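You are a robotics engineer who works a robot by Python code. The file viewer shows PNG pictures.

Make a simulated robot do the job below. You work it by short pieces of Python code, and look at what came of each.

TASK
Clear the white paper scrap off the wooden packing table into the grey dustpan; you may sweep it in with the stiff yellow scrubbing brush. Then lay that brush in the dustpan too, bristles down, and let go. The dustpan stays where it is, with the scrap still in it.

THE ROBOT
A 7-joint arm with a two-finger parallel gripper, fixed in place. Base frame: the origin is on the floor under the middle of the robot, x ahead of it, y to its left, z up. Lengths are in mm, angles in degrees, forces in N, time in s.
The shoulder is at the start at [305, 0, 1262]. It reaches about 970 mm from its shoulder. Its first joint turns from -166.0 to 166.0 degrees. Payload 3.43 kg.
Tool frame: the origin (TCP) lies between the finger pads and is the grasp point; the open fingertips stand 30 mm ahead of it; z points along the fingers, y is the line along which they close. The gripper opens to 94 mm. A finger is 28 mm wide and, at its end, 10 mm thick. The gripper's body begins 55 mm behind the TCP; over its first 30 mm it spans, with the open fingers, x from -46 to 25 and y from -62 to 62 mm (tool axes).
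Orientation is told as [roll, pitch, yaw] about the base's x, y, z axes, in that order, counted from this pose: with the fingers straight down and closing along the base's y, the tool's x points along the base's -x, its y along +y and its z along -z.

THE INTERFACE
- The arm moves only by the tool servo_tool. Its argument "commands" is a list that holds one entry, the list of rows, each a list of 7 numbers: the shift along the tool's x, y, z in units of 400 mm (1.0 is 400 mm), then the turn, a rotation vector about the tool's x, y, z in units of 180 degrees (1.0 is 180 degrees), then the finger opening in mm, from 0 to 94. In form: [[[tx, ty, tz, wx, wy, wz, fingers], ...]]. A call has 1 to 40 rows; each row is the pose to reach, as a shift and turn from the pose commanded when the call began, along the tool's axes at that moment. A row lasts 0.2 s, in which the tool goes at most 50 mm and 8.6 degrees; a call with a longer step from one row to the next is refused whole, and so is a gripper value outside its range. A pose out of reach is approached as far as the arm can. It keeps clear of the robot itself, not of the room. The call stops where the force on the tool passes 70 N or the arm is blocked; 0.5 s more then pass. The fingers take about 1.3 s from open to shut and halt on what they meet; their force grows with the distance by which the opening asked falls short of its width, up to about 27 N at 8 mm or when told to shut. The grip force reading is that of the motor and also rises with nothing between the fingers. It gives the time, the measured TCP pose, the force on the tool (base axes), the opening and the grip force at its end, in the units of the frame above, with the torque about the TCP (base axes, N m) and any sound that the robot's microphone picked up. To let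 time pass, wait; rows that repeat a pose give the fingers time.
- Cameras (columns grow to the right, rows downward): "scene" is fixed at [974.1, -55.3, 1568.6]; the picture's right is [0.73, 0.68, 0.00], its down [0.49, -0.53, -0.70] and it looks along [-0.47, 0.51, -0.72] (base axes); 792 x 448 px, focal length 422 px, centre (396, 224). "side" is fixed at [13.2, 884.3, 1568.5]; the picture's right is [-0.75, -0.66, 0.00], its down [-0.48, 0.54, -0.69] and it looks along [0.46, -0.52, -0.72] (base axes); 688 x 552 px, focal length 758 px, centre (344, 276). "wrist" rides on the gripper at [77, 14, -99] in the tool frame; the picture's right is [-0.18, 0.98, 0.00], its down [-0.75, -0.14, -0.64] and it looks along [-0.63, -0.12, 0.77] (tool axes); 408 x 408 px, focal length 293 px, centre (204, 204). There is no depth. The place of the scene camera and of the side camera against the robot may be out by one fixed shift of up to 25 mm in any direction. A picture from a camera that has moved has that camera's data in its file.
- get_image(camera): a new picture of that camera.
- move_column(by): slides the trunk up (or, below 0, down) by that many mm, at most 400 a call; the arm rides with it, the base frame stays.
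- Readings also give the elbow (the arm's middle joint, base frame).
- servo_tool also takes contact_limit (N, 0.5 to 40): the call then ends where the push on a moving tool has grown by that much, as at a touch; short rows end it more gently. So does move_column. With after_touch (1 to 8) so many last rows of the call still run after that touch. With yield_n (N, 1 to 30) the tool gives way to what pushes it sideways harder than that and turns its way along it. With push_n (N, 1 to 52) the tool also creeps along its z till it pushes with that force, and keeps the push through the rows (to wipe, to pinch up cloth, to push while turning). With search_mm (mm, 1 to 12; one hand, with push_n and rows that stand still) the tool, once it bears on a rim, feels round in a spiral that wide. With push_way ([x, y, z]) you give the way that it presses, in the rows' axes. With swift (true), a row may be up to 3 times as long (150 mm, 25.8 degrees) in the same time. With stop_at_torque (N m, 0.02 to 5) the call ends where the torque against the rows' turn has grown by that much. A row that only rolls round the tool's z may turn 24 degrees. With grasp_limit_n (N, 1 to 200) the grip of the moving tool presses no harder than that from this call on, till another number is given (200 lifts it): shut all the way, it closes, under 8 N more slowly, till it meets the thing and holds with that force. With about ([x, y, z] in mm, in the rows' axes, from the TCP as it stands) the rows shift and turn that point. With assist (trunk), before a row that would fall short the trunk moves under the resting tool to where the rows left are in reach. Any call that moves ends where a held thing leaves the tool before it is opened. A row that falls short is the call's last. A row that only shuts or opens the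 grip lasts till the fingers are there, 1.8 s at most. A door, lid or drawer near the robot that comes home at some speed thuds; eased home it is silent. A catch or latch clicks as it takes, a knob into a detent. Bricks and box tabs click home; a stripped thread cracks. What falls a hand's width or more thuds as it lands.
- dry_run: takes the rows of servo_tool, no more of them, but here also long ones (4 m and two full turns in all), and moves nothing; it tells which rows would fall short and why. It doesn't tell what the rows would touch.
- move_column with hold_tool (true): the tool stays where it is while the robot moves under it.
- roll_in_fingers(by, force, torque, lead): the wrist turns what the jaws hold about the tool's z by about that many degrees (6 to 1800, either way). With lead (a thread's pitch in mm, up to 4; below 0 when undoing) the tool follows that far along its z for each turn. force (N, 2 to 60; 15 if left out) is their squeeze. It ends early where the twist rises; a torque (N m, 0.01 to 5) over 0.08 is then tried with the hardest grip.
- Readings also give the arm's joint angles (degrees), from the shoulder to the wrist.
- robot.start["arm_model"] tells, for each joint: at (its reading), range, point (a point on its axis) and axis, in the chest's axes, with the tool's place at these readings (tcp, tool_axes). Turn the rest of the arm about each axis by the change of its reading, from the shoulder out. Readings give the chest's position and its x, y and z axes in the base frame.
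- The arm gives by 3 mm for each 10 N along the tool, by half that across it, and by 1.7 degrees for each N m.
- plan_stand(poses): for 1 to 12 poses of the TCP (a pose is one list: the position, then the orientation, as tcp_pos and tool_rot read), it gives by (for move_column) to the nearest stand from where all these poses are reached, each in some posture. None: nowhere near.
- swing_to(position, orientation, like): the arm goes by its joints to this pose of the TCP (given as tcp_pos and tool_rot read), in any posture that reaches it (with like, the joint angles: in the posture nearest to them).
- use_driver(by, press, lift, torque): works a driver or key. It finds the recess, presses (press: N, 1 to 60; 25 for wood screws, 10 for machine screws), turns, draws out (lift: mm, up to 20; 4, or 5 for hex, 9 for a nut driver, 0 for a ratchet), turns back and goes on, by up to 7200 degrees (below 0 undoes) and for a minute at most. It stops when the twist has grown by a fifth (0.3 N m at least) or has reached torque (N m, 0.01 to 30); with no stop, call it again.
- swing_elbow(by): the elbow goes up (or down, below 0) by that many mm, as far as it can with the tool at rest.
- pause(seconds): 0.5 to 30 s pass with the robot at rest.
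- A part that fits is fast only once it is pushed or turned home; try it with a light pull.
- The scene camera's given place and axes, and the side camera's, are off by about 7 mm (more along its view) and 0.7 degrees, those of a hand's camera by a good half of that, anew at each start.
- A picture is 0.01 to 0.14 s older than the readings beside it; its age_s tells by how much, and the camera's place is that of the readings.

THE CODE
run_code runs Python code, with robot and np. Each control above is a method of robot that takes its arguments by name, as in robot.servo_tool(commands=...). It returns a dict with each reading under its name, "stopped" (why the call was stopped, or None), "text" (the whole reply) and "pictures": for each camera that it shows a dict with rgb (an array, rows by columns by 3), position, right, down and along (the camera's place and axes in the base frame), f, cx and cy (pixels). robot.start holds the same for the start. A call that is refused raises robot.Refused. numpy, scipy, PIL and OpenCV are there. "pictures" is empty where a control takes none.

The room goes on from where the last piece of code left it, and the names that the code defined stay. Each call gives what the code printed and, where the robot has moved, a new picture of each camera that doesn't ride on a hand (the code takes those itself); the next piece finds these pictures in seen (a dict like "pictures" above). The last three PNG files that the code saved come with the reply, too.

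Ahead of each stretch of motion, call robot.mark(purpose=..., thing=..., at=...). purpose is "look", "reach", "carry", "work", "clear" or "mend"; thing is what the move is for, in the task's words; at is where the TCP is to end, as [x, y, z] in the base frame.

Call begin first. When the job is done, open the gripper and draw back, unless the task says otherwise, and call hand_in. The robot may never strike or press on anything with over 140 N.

Request:
begin()

```text
The code runs in /workdir/runs/start0.
t: 0.0
tcp_pos: [64.3, 577.4, 1128.2]
tool_rot: [-0.1, 0.0, 0.1]
wrist_force: [-0.3, 0.4, 0.5]
wrist_torque: [0.0, -0.02, -0.01]
finger_gap: 93.7
gripper_force: 0.2
joint angles: [-150.3, 90.9, 80.3, 81.1, -89.4, -99.7, 69.1]
elbow: [-29.7, 232.7, 1273.2]
trunk travel left (down, up): [-377.0, 113.0]
chest position: [306.4, 2.5, 1260.2]
chest axes: [[1.0, 0.0, -0.0006], [0.0, 1.0, -0.0012], [0.0006, 0.0012, 1.0]]
at 0 s; pictures: scene, side
```

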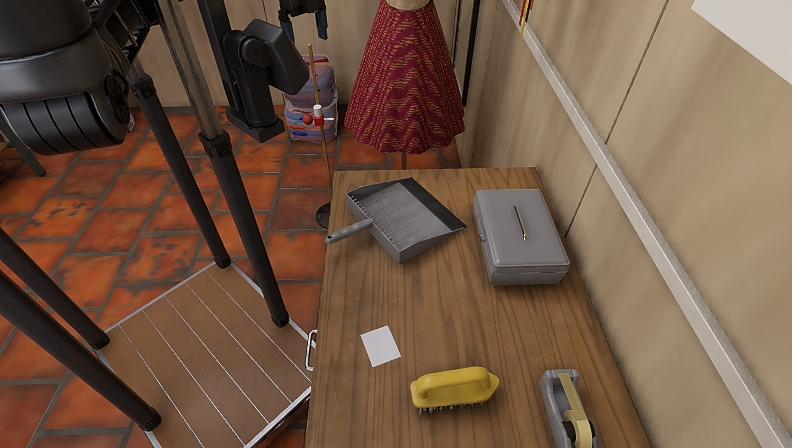

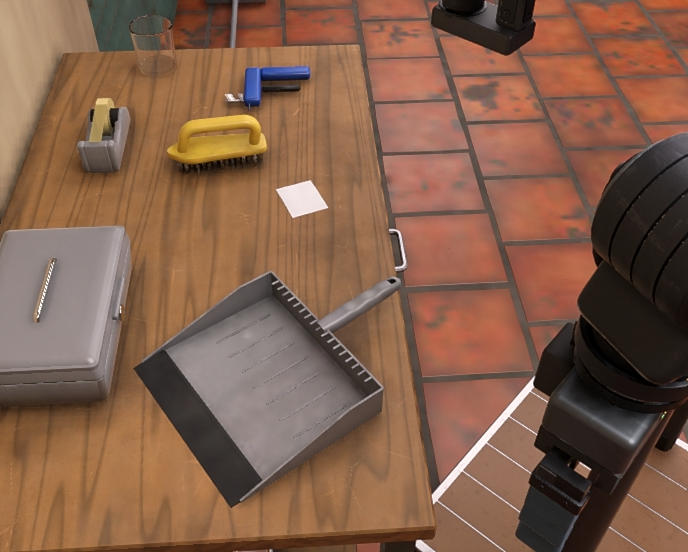

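```python
from PIL import Image
import cv2
print(robot.start.keys())
print(robot.start['text'])
print(robot.start['arm_model'])
P=robot.start['pictures']
for k,v in P.items():
    print(k,{a:b for a,b in v.items() if a!='rgb'})
w=robot.get_image(camera='wrist')
print(w['text'])
def crop(img,box,s,name):
    im=Image.fromarray(np.asarray(img).astype(np.uint8)).crop(box)
    im=im.resize((im.width*s,im.height*s),Image.BICUBIC); im.save(name)
crop(P['scene']['rgb'],(300,150,620,448),4,'a.png')
crop(P['side']['rgb'],(100,90,440,530),3,'b.png')
crop(w['pictures']['wrist']['rgb'],(0,0,408,408),2,'c.png')
```

```text
dict_keys(['stopped', 'text', 't', 'tcp_pos', 'tool_rot', 'wrist_force', 'wrist_torque', 'finger_gap', 'gripper_force', 'joint angles', 'elbow', 'trunk travel left (down, up)', 'chest position', 'chest axes', 'pictures', 'arm_model'])
t: 0.0
tcp_pos: [64.3, 577.4, 1128.2]
tool_rot: [-0.1, 0.0, 0.1]
wrist_force: [-0.3, 0.4, 0.5]
wrist_torque: [0.0, -0.02, -0.01]
finger_gap: 93.7
gripper_force: 0.2
joint angles: [-150.3, 90.9, 80.3, 81.1, -89.4, -99.7, 69.1]
elbow: [-29.7, 232.7, 1273.2]
trunk travel left (down, up): [-377.0, 113.0]
chest position: [306.4, 2.5, 1260.2]
chest axes: [[1.0, 0.0, -0.0006], [0.0, 1.0, -0.0012], [0.0006, 0.0012, 1.0]]
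{'at': [-150.31, 90.9, 80.31, 81.11, -89.4, -99.69, 69.1], 'range': [[-164.0, 164.0], [-84.0, 124.0], [-147.0, 147.0], [2.0, 147.0], [-164.0, 164.0], [-115.0, 115.0], [-172.0, 172.0]], 'point': [[-0.8, -1.6, 101.0], [-0.7, -1.5, 1.0], [-105.7, 58.4, 2.9], [-331.5, 231.4, 14.0], [-327.9, 350.6, 33.0], [-242.8, 574.3, 74.3], [-242.8, 574.4, 4.3]], 'axis': [[0.0006, 0.0012, -1.0], [0.4953, 0.8687, 0.0013], [-0.8686, 0.4952, 0.0158], [0.0704, 0.155, -0.9854], [0.3503, 0.9211, 0.1699], [0.9347, -0.3555, 0.0002], [0.0007, 0.0014, -1.0]], 'slides': [False, False, False, False, False, False, False], 'tcp': [-242.7, 574.6, -130.7], 'tool_axes': [[-1.0, -0.0013, -0.0008], [-0.0013, 1.0, 0.0014], [0.0007, 0.0014, -1.0]]}
scene {'position': array([ 974.1,  -55.3, 1568.6]), 'right': array([0.7345, 0.6786, 0.    ]), 'down': array([ 0.4865, -0.5265, -0.6972]), 'along': array([-0.4731,  0.5121, -0.7169]), 'f': 421.9, 'cx': 396.0, 'cy': 224.0, 'age_s': 0.048}
wrist {'position': array([ -14.1,  592.4, 1228.6]), 'right': array([ 0.1833,  0.983 , -0.0016]), 'down': array([ 0.754 , -0.1395,  0.6418]), 'along': array([ 0.6307, -0.1189, -0.7669]), 'f': 293.0, 'cx': 204.0, 'cy': 204.0, 'age_s': 0.036}
side {'position': array([  13.2,  884.3, 1568.5]), 'right': array([-0.7494, -0.6621,  0.    ]), 'down': array([-0.4761,  0.5389, -0.6949]), 'along': array([ 0.4601, -0.5208, -0.7191]), 'f': 758.3, 'cx': 344.0, 'cy': 276.0, 'age_s': 0.041}
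taken
at 0 s; pictures: a.png, b.png, c.png
```

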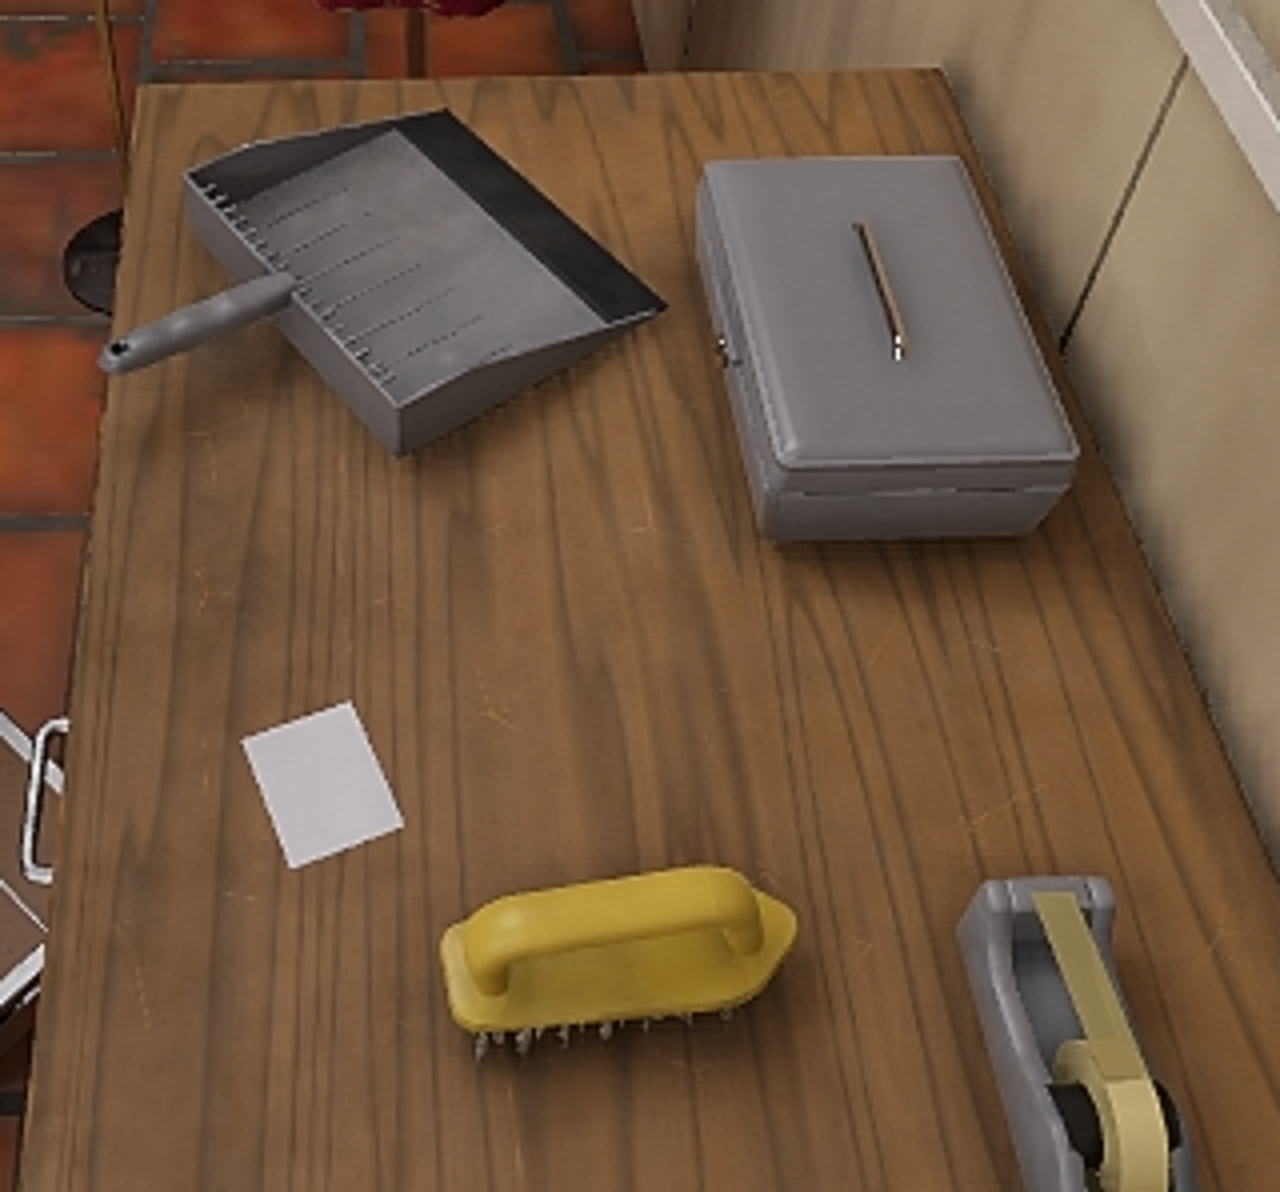

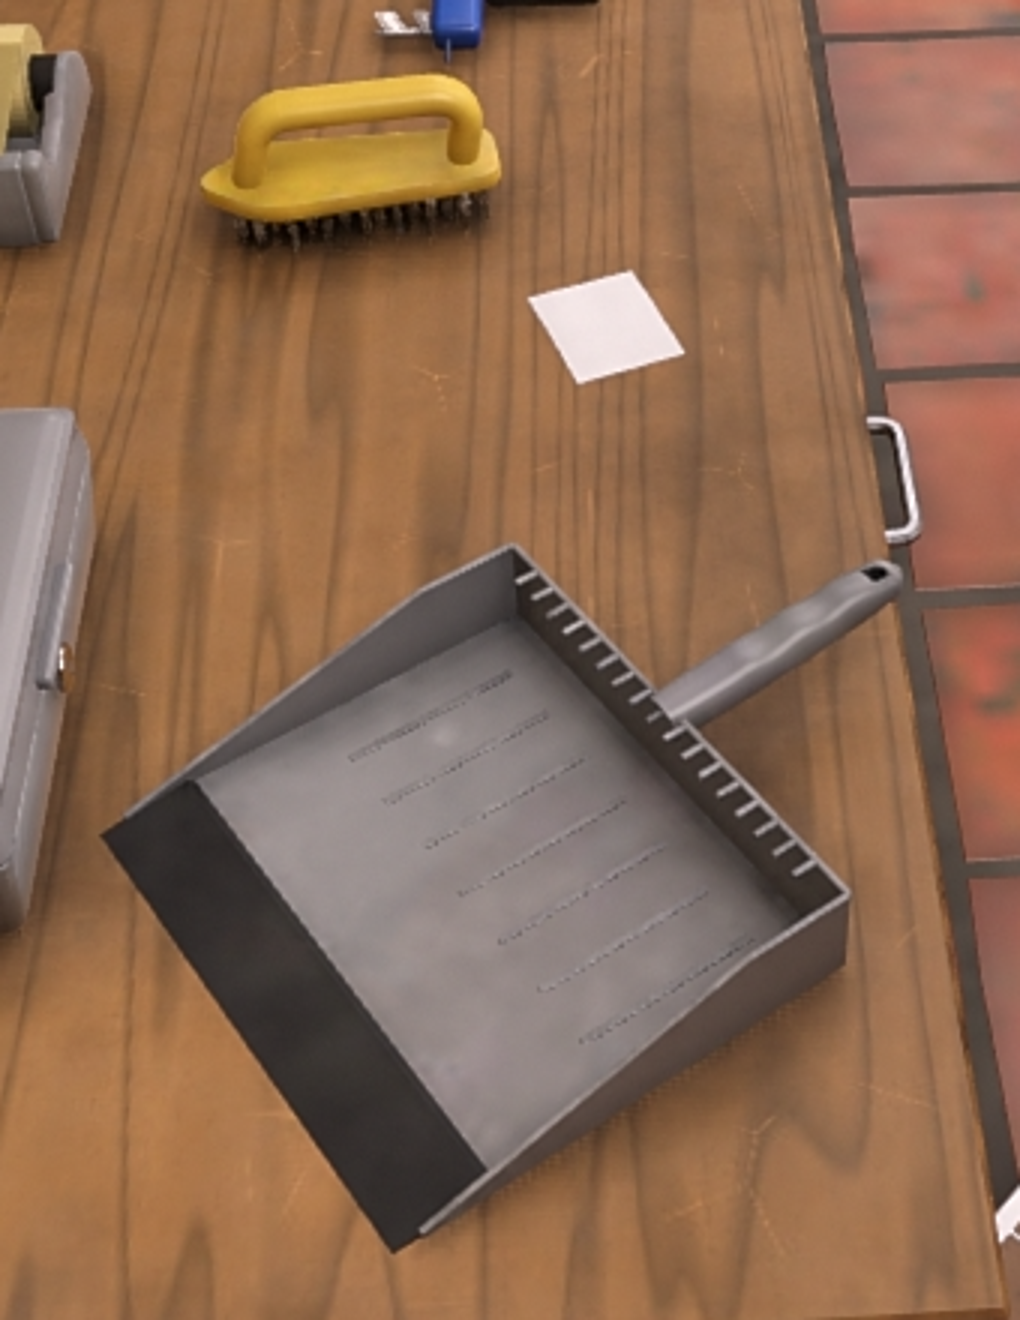

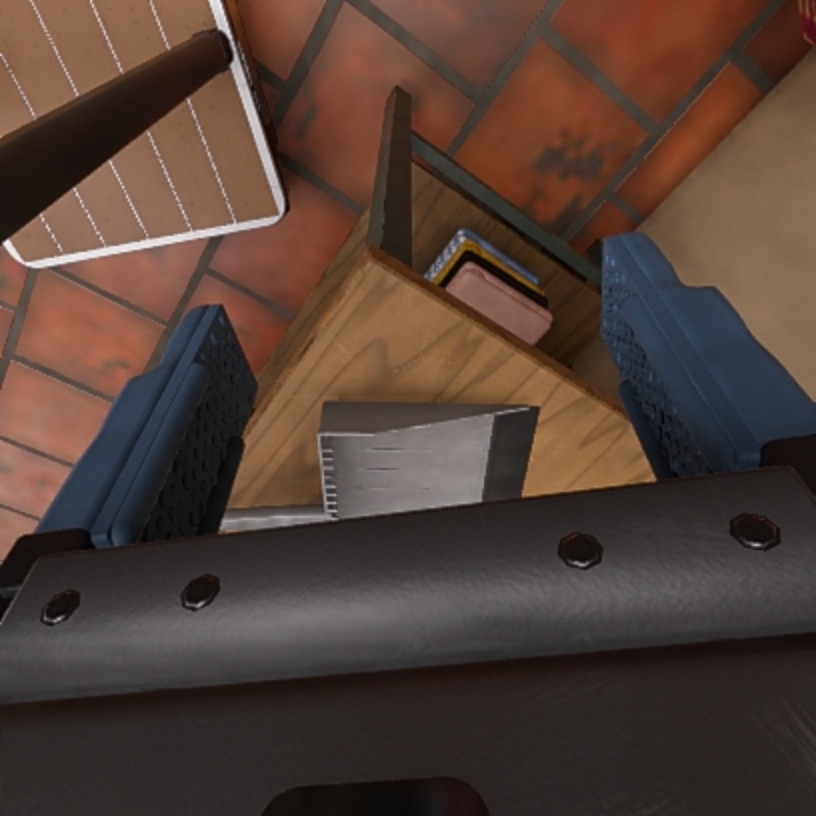

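```python
def ray(c,u,v):
    d=np.array(c['along'])+np.array(c['right'])*(u-c['cx'])/c['f']+np.array(c['down'])*(v-c['cy'])/c['f']
    return np.array(c['position'],float),d/np.linalg.norm(d)
def tri(*obs):
    A=np.zeros((3,3));b=np.zeros(3);R=[]
    for c,u,v in obs:
        o,d=ray(c,u,v);M=np.eye(3)-np.outer(d,d);A+=M;b+=M@o;R.append((o,M))
    p=np.linalg.solve(A,b)
    return p,[round(float(np.linalg.norm(M@(p-o))),1) for o,M in R]
def onz(c,u,v,z):
    o,d=ray(c,u,v);return o+d*(z-o[2])/d[2]
def proj(c,p):
    q=np.array(p,float)-c['position'];z=q@c['along']
    return np.array([c['cx']+c['f']*(q@c['right'])/z,c['cy']+c['f']*(q@c['down'])/z])
np.set_printoptions(precision=1,suppress=True)
S,D,W0=P['scene'],P['side'],P['wrist']
s=lambda u,v:(S,300+u/4,150+v/4)
d=lambda u,v:(D,100+u/3,90+v/3)
pts={'pA':(s(243,741),d(685,352)),'pB':(s(350,701),d(580,383)),'pC':(s(404,826),d(528,298)),'pD':(s(293,868),d(632,270)),
'lip1':(s(446,109),d(393,1253)),'lip2':(s(667,307),d(101,835)),'bt1':(s(185,176),d(849,892)),'bt2':(s(399,408),d(513,545)),
'tab':(s(139,86),d(1003,1308)),'hole':(s(120,348),d(875,573)),'nose':(s(797,918),d(202,183)),'lipin1':(s(395,130),d(486,1168)),'lipin2':(s(606,322),d(194,781))}
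for k,v in pts.items(): print(k,*tri(*v))
print('wrist')
print(tri(s(139,86),(W0,186,125)),tri(d(1003,1308),(W0,186,125)))
print(tri(s(446,109),(W0,270,203)),tri(d(393,1253),(W0,270,203)))
print(tri(s(185,176),(W0,159,217)),tri(d(849,892),(W0,159,217)))
crop(P['side']['rgb'],(0,200,260,552),4,'a.png')
crop(P['side']['rgb'],(150,100,340,230),7,'b.png')
crop(P['scene']['rgb'],(350,310,520,430),8,'c.png')
```

```text
pA [626.  221.4 789.8] [4.2, 4.2]
pB [650.  275.4 789.8] [4.1, 4.1]
pC [718.1 243.8 789.4] [5.0, 5.0]
pD [693.  190.4 789.9] [4.2, 4.2]
lip1 [367.7 668.7 791.9] [1.3, 1.3]
lip2 [601.5 619.4 789.9] [3.1, 3.1]
bt1 [324.9 459.8 838.1] [1.7, 1.7]
bt2 [559.1 410.9 835.8] [3.0, 3.0]
tab [186.8 536.7 791.8] [2.4, 2.4]
hole [418.6 326.3 849.4] [3.2, 3.2]
nose [889.5 319.7 821.9] [4.5, 4.5]
lipin1 [362.7 622.8 798. ] [3.3, 3.3]
lipin2 [586.5 576.8 798.8] [5.0, 5.0]
wrist
(array([182.4, 530.8, 791.5]), [5.1, 5.1]) (array([197.6, 520.3, 750.5]), [0.1, 0.1])
(array([368.8, 656.5, 794.7]), [7.0, 7.0]) (array([386.4, 657.7, 762.4]), [5.0, 5.0])
(array([323.6, 451.7, 840.7]), [5.5, 5.5]) (array([339.4, 441.8, 813.6]), [4.8, 4.8])
at 0 s; pictures: a.png, b.png, c.png
```

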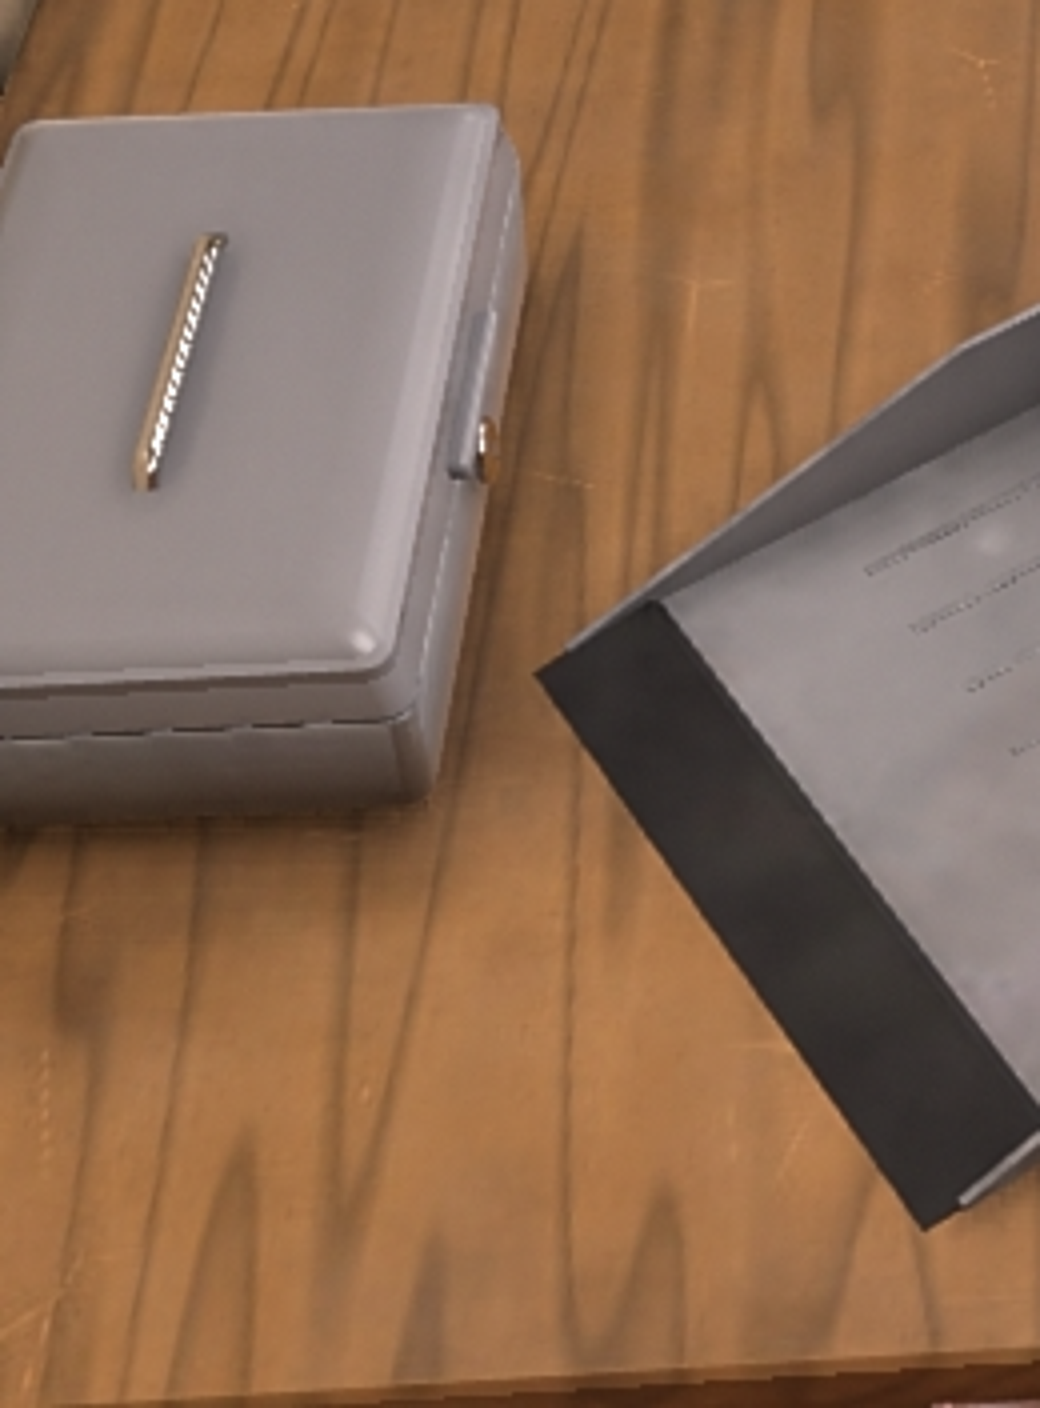

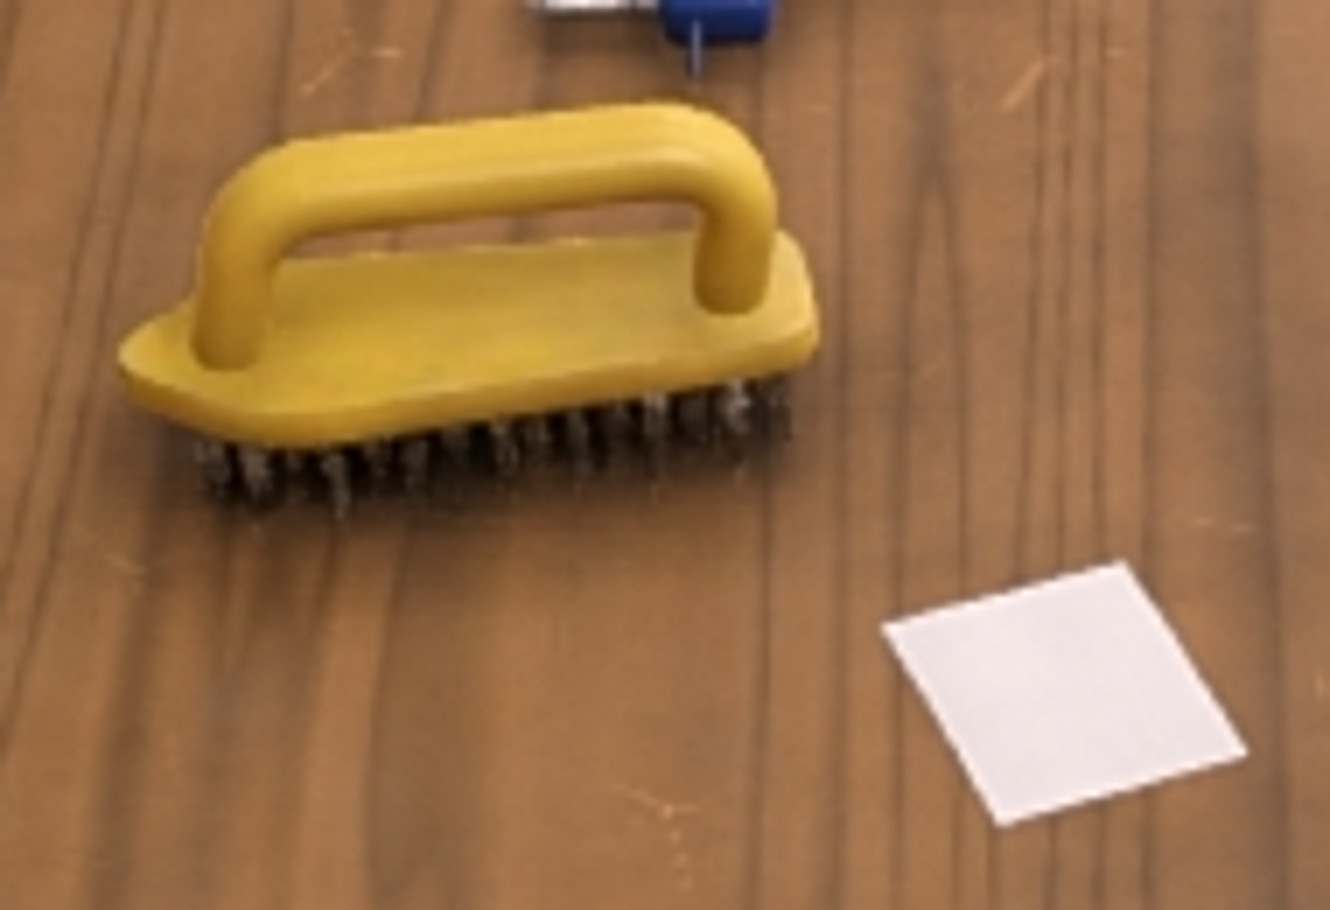

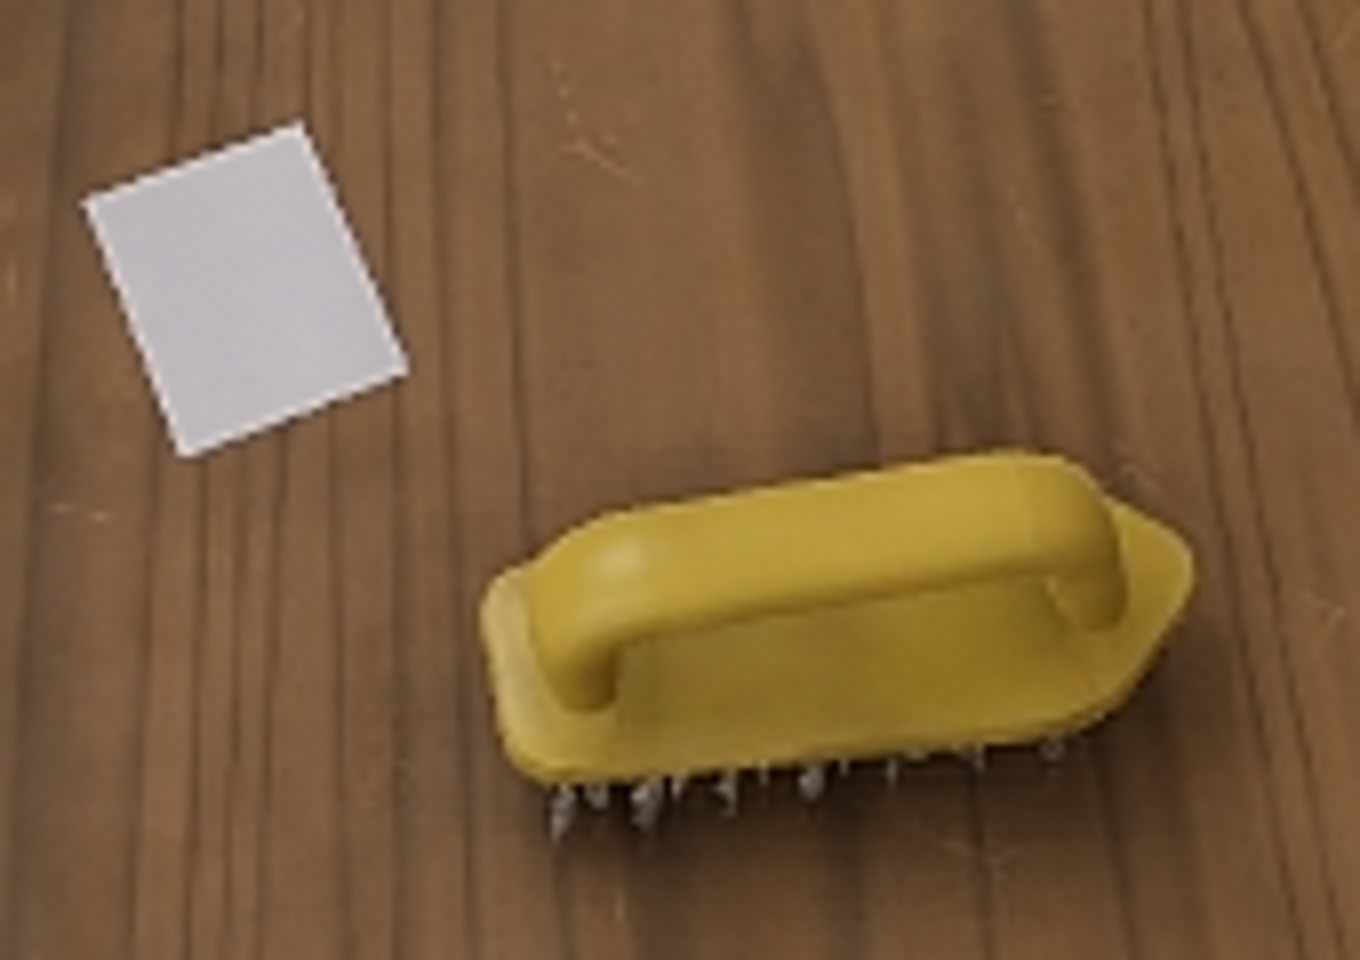

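```python
def topdown(c,z,x0,x1,y0,y1,sc=1.5,grid=50):
    xs=np.arange(x0,x1,1/sc);ys=np.arange(y1,y0,-1/sc)
    X,Y=np.meshgrid(xs,ys);q=np.stack([X,Y,np.full_like(X,z)],-1)-c['position']
    zz=q@c['along'];u=c['cx']+c['f']*(q@c['right'])/zz-0.5;v=c['cy']+c['f']*(q@c['down'])/zz-0.5
    u[zz<=0]=-10
    im=cv2.remap(np.asarray(c['rgb']).astype(np.uint8),u.astype(np.float32),v.astype(np.float32),cv2.INTER_CUBIC)
    im=np.ascontiguousarray(im)
    if grid:
        ov=im.copy()
        for x in range(int(np.ceil(x0/grid))*grid,int(x1),grid):
            cv2.line(ov,(int((x-x0)*sc),0),(int((x-x0)*sc),im.shape[0]),(0,255,255),1)
        for y in range(int(np.ceil(y0/grid))*grid,int(y1),grid):
            cv2.line(ov,(0,int((y1-y)*sc)),(im.shape[1],int((y1-y)*sc)),(0,255,255),1)
        im=cv2.addWeighted(im,0.75,ov,0.25,0)
        for x in range(int(np.ceil(x0/grid))*grid,int(x1),grid):
            cv2.putText(im,str(x),(int((x-x0)*sc)+2,12),0,0.4,(0,255,255),1)
        for y in range(int(np.ceil(y0/grid))*grid,int(y1),grid):
            cv2.putText(im,str(y),(2,int((y1-y)*sc)-2),0,0.4,(0,255,255),1)
    return im
Image.fromarray(topdown(S,790,150,1050,0,950,1.3)).save('a.png')
Image.fromarray(topdown(D,790,150,1050,0,950,1.3)).save('b.png')
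print(onz(D,430/4,200+800/4,790),onz(D,525/4,200+260/4,790),onz(*s(765,540),790),onz(*s(1025,535),790))
print(tri((D,495/4,200+106/4),s(780,465)),tri((D,385/4,200+668/4),s(707,162)))
```

```text
[589.1 672.9 790. ] [756.8 507.8 790. ] [748.5 505.7 790. ] [854.6 608.4 790. ]
(array([750.5, 502.2, 864.1]), [3.8, 3.8]) (array([579.9, 673.3, 865. ]), [1.3, 1.3])
at 0 s; pictures: a.png, b.png
```

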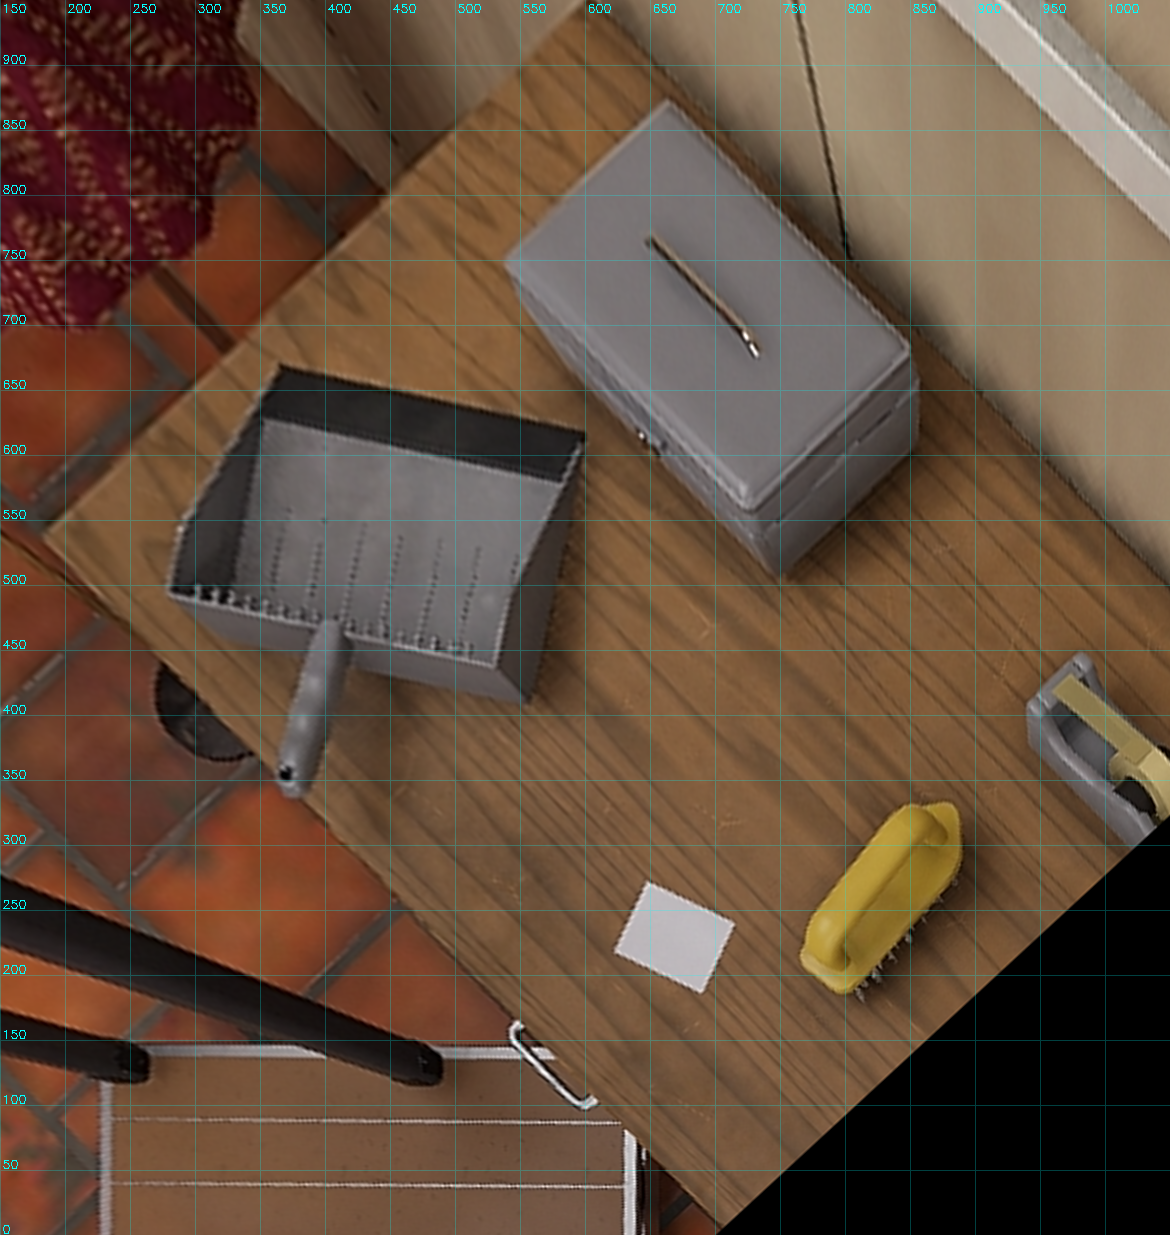

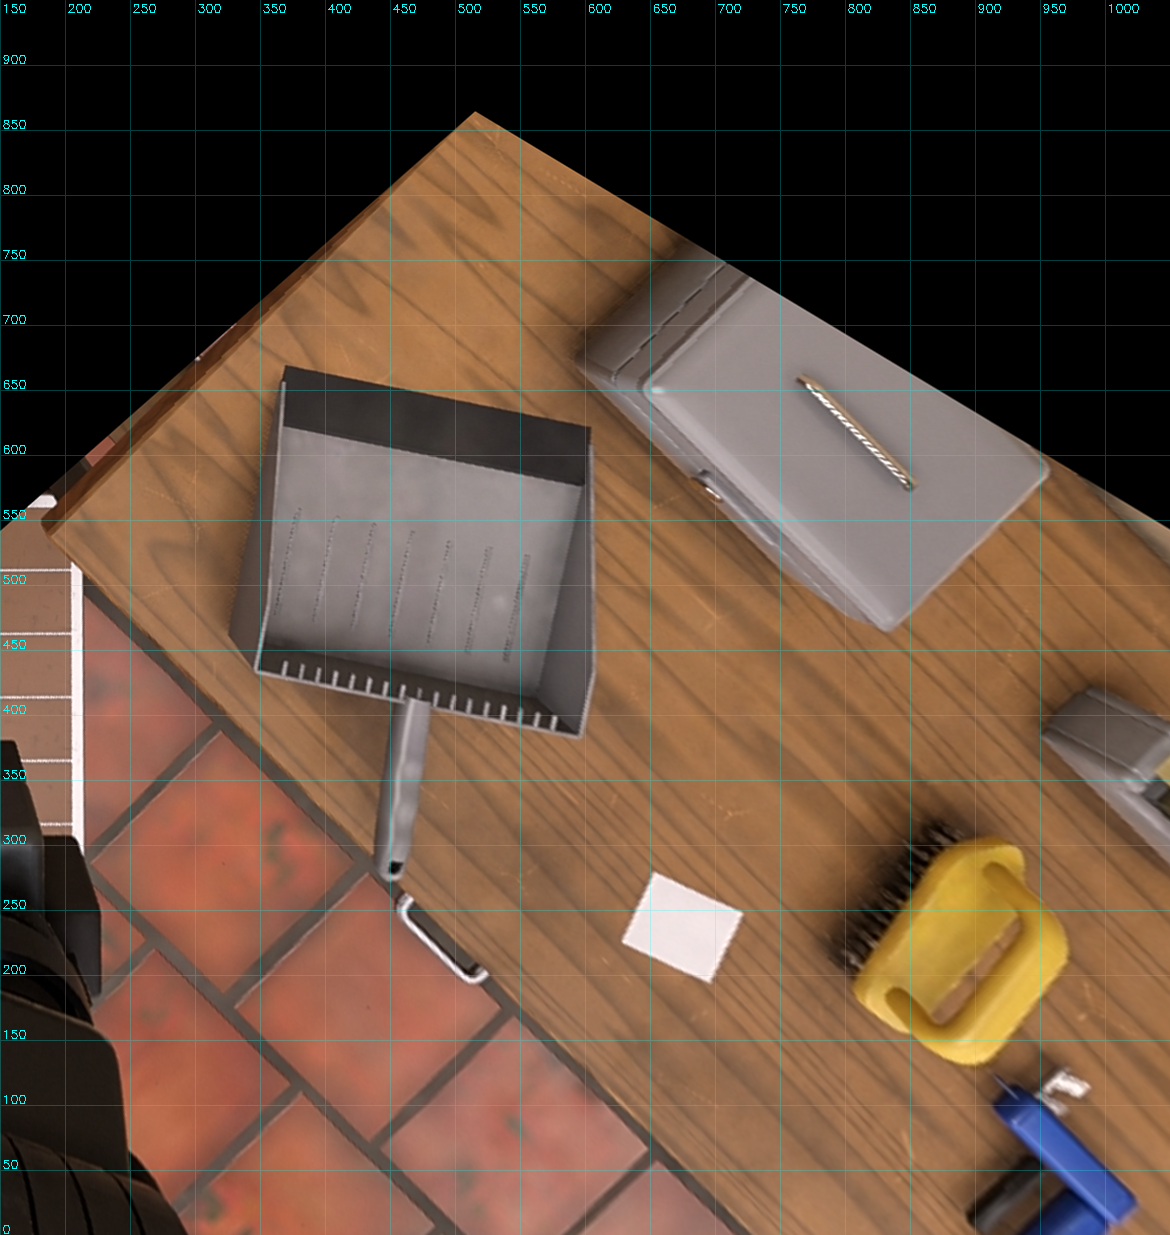

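```python
from scipy.spatial.transform import Rotation as Rot, Slerp
R0=np.diag([-1.,1,-1])
def RM(rpy): return Rot.from_euler('xyz',rpy,degrees=True).as_matrix()@R0
def RPY(R): return Rot.from_matrix(R@R0).as_euler('xyz',degrees=True)
last=robot.start
def cur(): return np.array(last['tcp_pos'],float),RM(last['tool_rot'])
def row(p0,Rc,p,R,g):
    return list(Rc.T@(np.array(p)-p0)/400)+list(Rot.from_matrix(Rc.T@R).as_rotvec(degrees=True)/180)+[float(g)]
def bez(ctrl,t):
    c=[np.array(x,float) for x in ctrl]
    while len(c)>1: c=[a*(1-t)+b*t for a,b in zip(c[:-1],c[1:])]
    return c[0]
def prof(n,a=0.25):
    t=np.linspace(0,1,2001);v=np.minimum(1,np.minimum(t,1-t)/a);s_=np.cumsum(v);s_/=s_[-1]
    return np.interp(np.arange(1,n+1)/n,t,s_)
def path(ctrl,rpy,g0,g1,vmax=42,wmax=7.5,start=None,rwin=(0,1),gwin=(0,1),nmin=2):
    p0,Rc=start if start is not None else cur()
    ts=np.linspace(0,1,400);C=np.array([bez([p0]+list(ctrl),t) for t in ts])
    L=np.r_[0,np.cumsum(np.linalg.norm(np.diff(C,axis=0),axis=1))]+ts*1e-6
    sl=Slerp([0,1],Rot.from_matrix([Rc,RM(rpy)]))
    win=lambda s_,w:float(np.clip((s_-w[0])/(w[1]-w[0]),0,1))
    for n in range(nmin,41):
        ss=prof(n);ps=[np.array([np.interp(s_*L[-1],L,C[:,k]) for k in range(3)]) for s_ in ss]
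        Rs=[sl(win(s_,rwin)).as_matrix() for s_ in ss]
        dp=max(np.linalg.norm(a-b) for a,b in zip([p0]+ps[:-1],ps));dr=max(np.degrees(Rot.from_matrix(a.T@b).magnitude()) for a,b in zip([Rc]+Rs[:-1],Rs))
        if dp<=vmax and dr<=wmax: break
    return [row(p0,Rc,p,R,g0+(g1-g0)*win(s_,gwin)) for p,R,s_ in zip(ps,Rs,ss)]
def go(rows,**k):
    global last
    last=robot.servo_tool(commands=[rows],**k);print(last['text']);return last
for yaw in (65,-25,-115):
    rows=path([[600,273,1060],[672,233,900]],[0,0,yaw],94,94)
    print(yaw,len(rows),robot.dry_run(commands=[rows])['text'])
# model
AM=robot.start['arm_model']
def fk(q,chest=np.array(robot.start['chest position'])):
    T=np.eye(4);pts_=[]
    for i in range(7):
        pt=np.array(AM['point'][i]);ax=np.array(AM['axis'][i]);ax=ax/np.linalg.norm(ax)
        pts_.append(T[:3,:3]@pt+T[:3,3]+chest)
        R=Rot.from_rotvec(ax*np.radians(q[i]-AM['at'][i])).as_matrix();M=np.eye(4);M[:3,:3]=R;M[:3,3]=pt-R@pt;T=T@M
    return T[:3,:3]@np.array(AM['tcp'])+T[:3,3]+chest,T[:3,:3]@np.array(AM['tool_axes']).T,np.array(pts_)
print(fk(AM['at']))
# where is the hand in the fixed pictures
p0,Rc=cur()
for nm,c in (('scene',S),('side',D)):
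    print(nm,[proj(c,p0+Rc@np.array([x,y,30])) for y in (-52,52) for x in (-14,14)])
print([proj(W0,p0+Rc@np.array([x,y,30]))*2 for y in (-47,47) for x in (-14,14)])
crop(S['rgb'],(260,0,350,60),12,'a.png')
crop(D['rgb'],(480,400,660,552),6,'b.png')
```

```text
65 24 would fall short: row 8, 9, 10, 11, 12, 13, 14, 15, 16, 17, 18, 19, 20, 21, 22, 23, 24 (row 8: the arm would meet the robot's body; short by 10.0 mm and 1.0 degrees; another posture of the arm reaches the last pose; with assist the robot looks for a place from which the rows are in reach)
-25 24 would fall short: row 8, 9, 10, 11, 12, 13, 14, 15, 16, 17, 18, 19, 20, 21, 22, 23, 24 (row 8: the arm would meet the robot's body; short by 10.0 mm and 0.0 degrees; another posture of the arm reaches the last pose; with assist the robot looks for a place from which the rows are in reach)
-115 24 would fall short: row 8, 9, 10, 11, 12, 13, 14, 15, 16, 17, 18, 19, 20, 21, 22, 23, 24 (row 8: the arm would meet the robot's body; short by 6.0 mm and 1.0 degrees; another posture of the arm reaches the last pose; with assist the robot looks for a place from which the rows are in reach)
(array([  63.7,  577.1, 1129.5]), array([[-1., -0.,  0.],
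       [-0.,  1.,  0.],
       [-0.,  0., -1.]]), array([[ 305.6,    0.9, 1361.2],
       [ 305.7,    1. , 1261.2],
       [ 200.7,   60.9, 1263.1],
       [ -25.1,  233.9, 1274.2],
       [ -21.5,  353.1, 1293.2],
       [  63.6,  576.8, 1334.5],
       [  63.6,  576.9, 1264.5]]))
scene [array([290.8,  59.1]), array([284. ,  55.8]), array([322.6,  46.3]), array([315.7,  43.3])]
side [array([601.9, 415.7]), array([637.4, 437.7]), array([525.8, 516. ]), array([563.2, 543. ])]
[array([253. , 389.4]), array([214. , 303.6]), array([592.2, 337.5]), array([593.8, 238. ])]
at 0 s; pictures: scene, side, a.png, b.png
```

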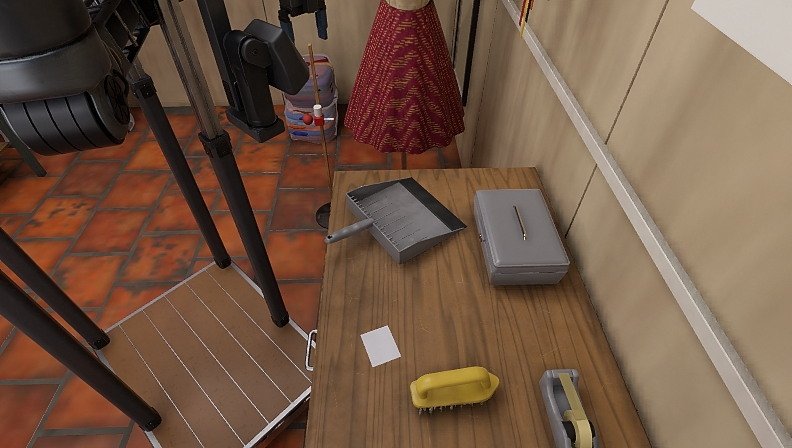

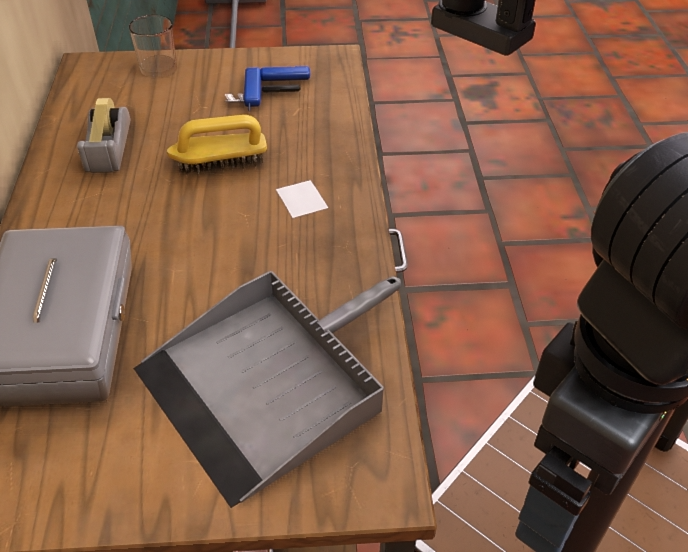

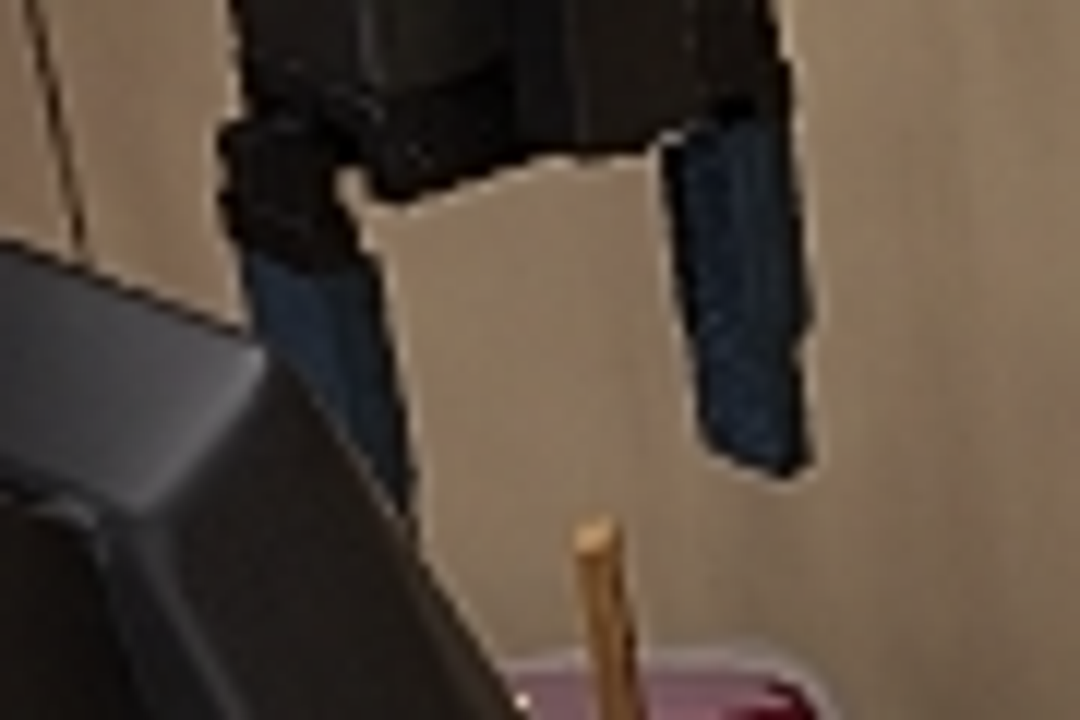

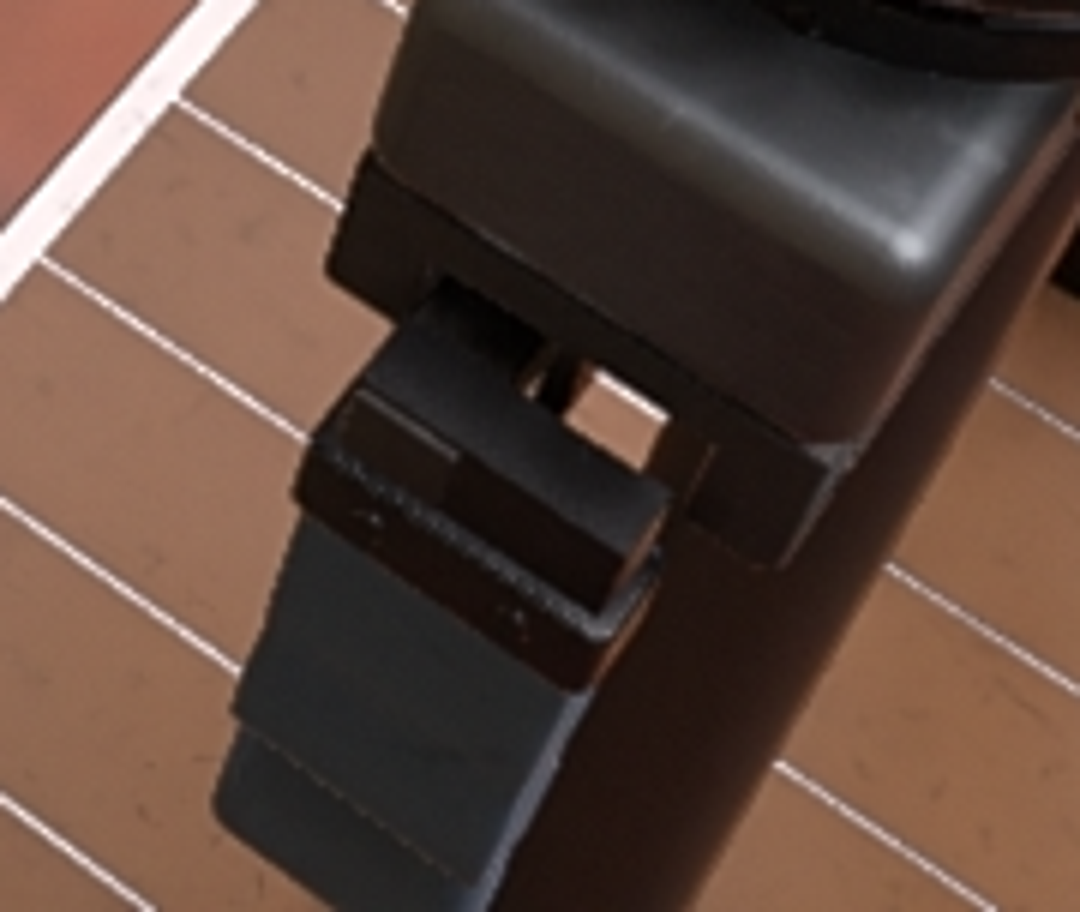

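```python
crop(S['rgb'],(0,0,340,200),4,'a.png')
crop(D['rgb'],(400,0,600,100),6,'b.png')
print(tri((S,325.8,39.6),(D,515.8,535)), p0+Rc@np.array([-14,57,30]))
for pose in ([680,214,880,0,0,65],[680,214,880,0,0,-25],[680,214,880,0,0,-115],[680,214,880,0,0,155]):
    print(robot.plan_stand(poses=[pose,[850,230,860,0,0,55],[470,500,870,0,0,78]])['text'])
for ctrl in ([[300,650,950],[700,500,900],[680,214,880]],[[100,600,880],[700,500,900],[680,214,880]],[[300,800,950],[900,600,900],[680,214,880]]):
    rows=path(ctrl,[0,0,-25],94,94)
    print(len(rows),robot.dry_run(commands=[rows])['text'])
```

```text
(array([  73.5,  648.4, 1108. ]), [1.9, 1.9]) [  78.2  634.4 1098.1]
by: -100.0
by: -100.0
by: -100.0
by: -100.0
28 would fall short: row 2, 3, 4, 5, 6, 7, 8, 9, 10, 11, 12, 13, 14, 15, 16, 17, 18, 19, 20, 21, 22, 23, 24, 25, 26, 27, 28 (row 2: the arm would meet the robot's body; short by 6.0 mm and 0.0 degrees; another posture of the arm reaches the last pose; with assist the robot looks for a place from which the rows are in reach)
28 would fall short: row 5, 6, 7, 8, 9, 10, 11, 12, 13, 14, 15, 16, 17, 18, 19, 20, 21, 22, 23, 24, 25, 26, 27, 28 (row 5: the arm would meet the robot's body; short by 28.0 mm and 1.0 degrees; another posture of the arm reaches the last pose; with assist the robot looks for a place from which the rows are in reach)
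34 would fall short: row 2, 3, 4, 5, 6, 7, 8, 9, 10, 11, 12, 13, 14, 15, 16, 17, 18, 19, 20, 21, 22, 23, 24, 25, 26, 27, 28, 29, 30, 31, 32, 33, 34 (row 2: the arm would meet the robot's body; short by 6.0 mm and 0.0 degrees; another posture of the arm reaches the last pose; with assist the robot looks for a place from which the rows are in reach)
at 0 s; pictures: scene, side, a.png, b.png
```

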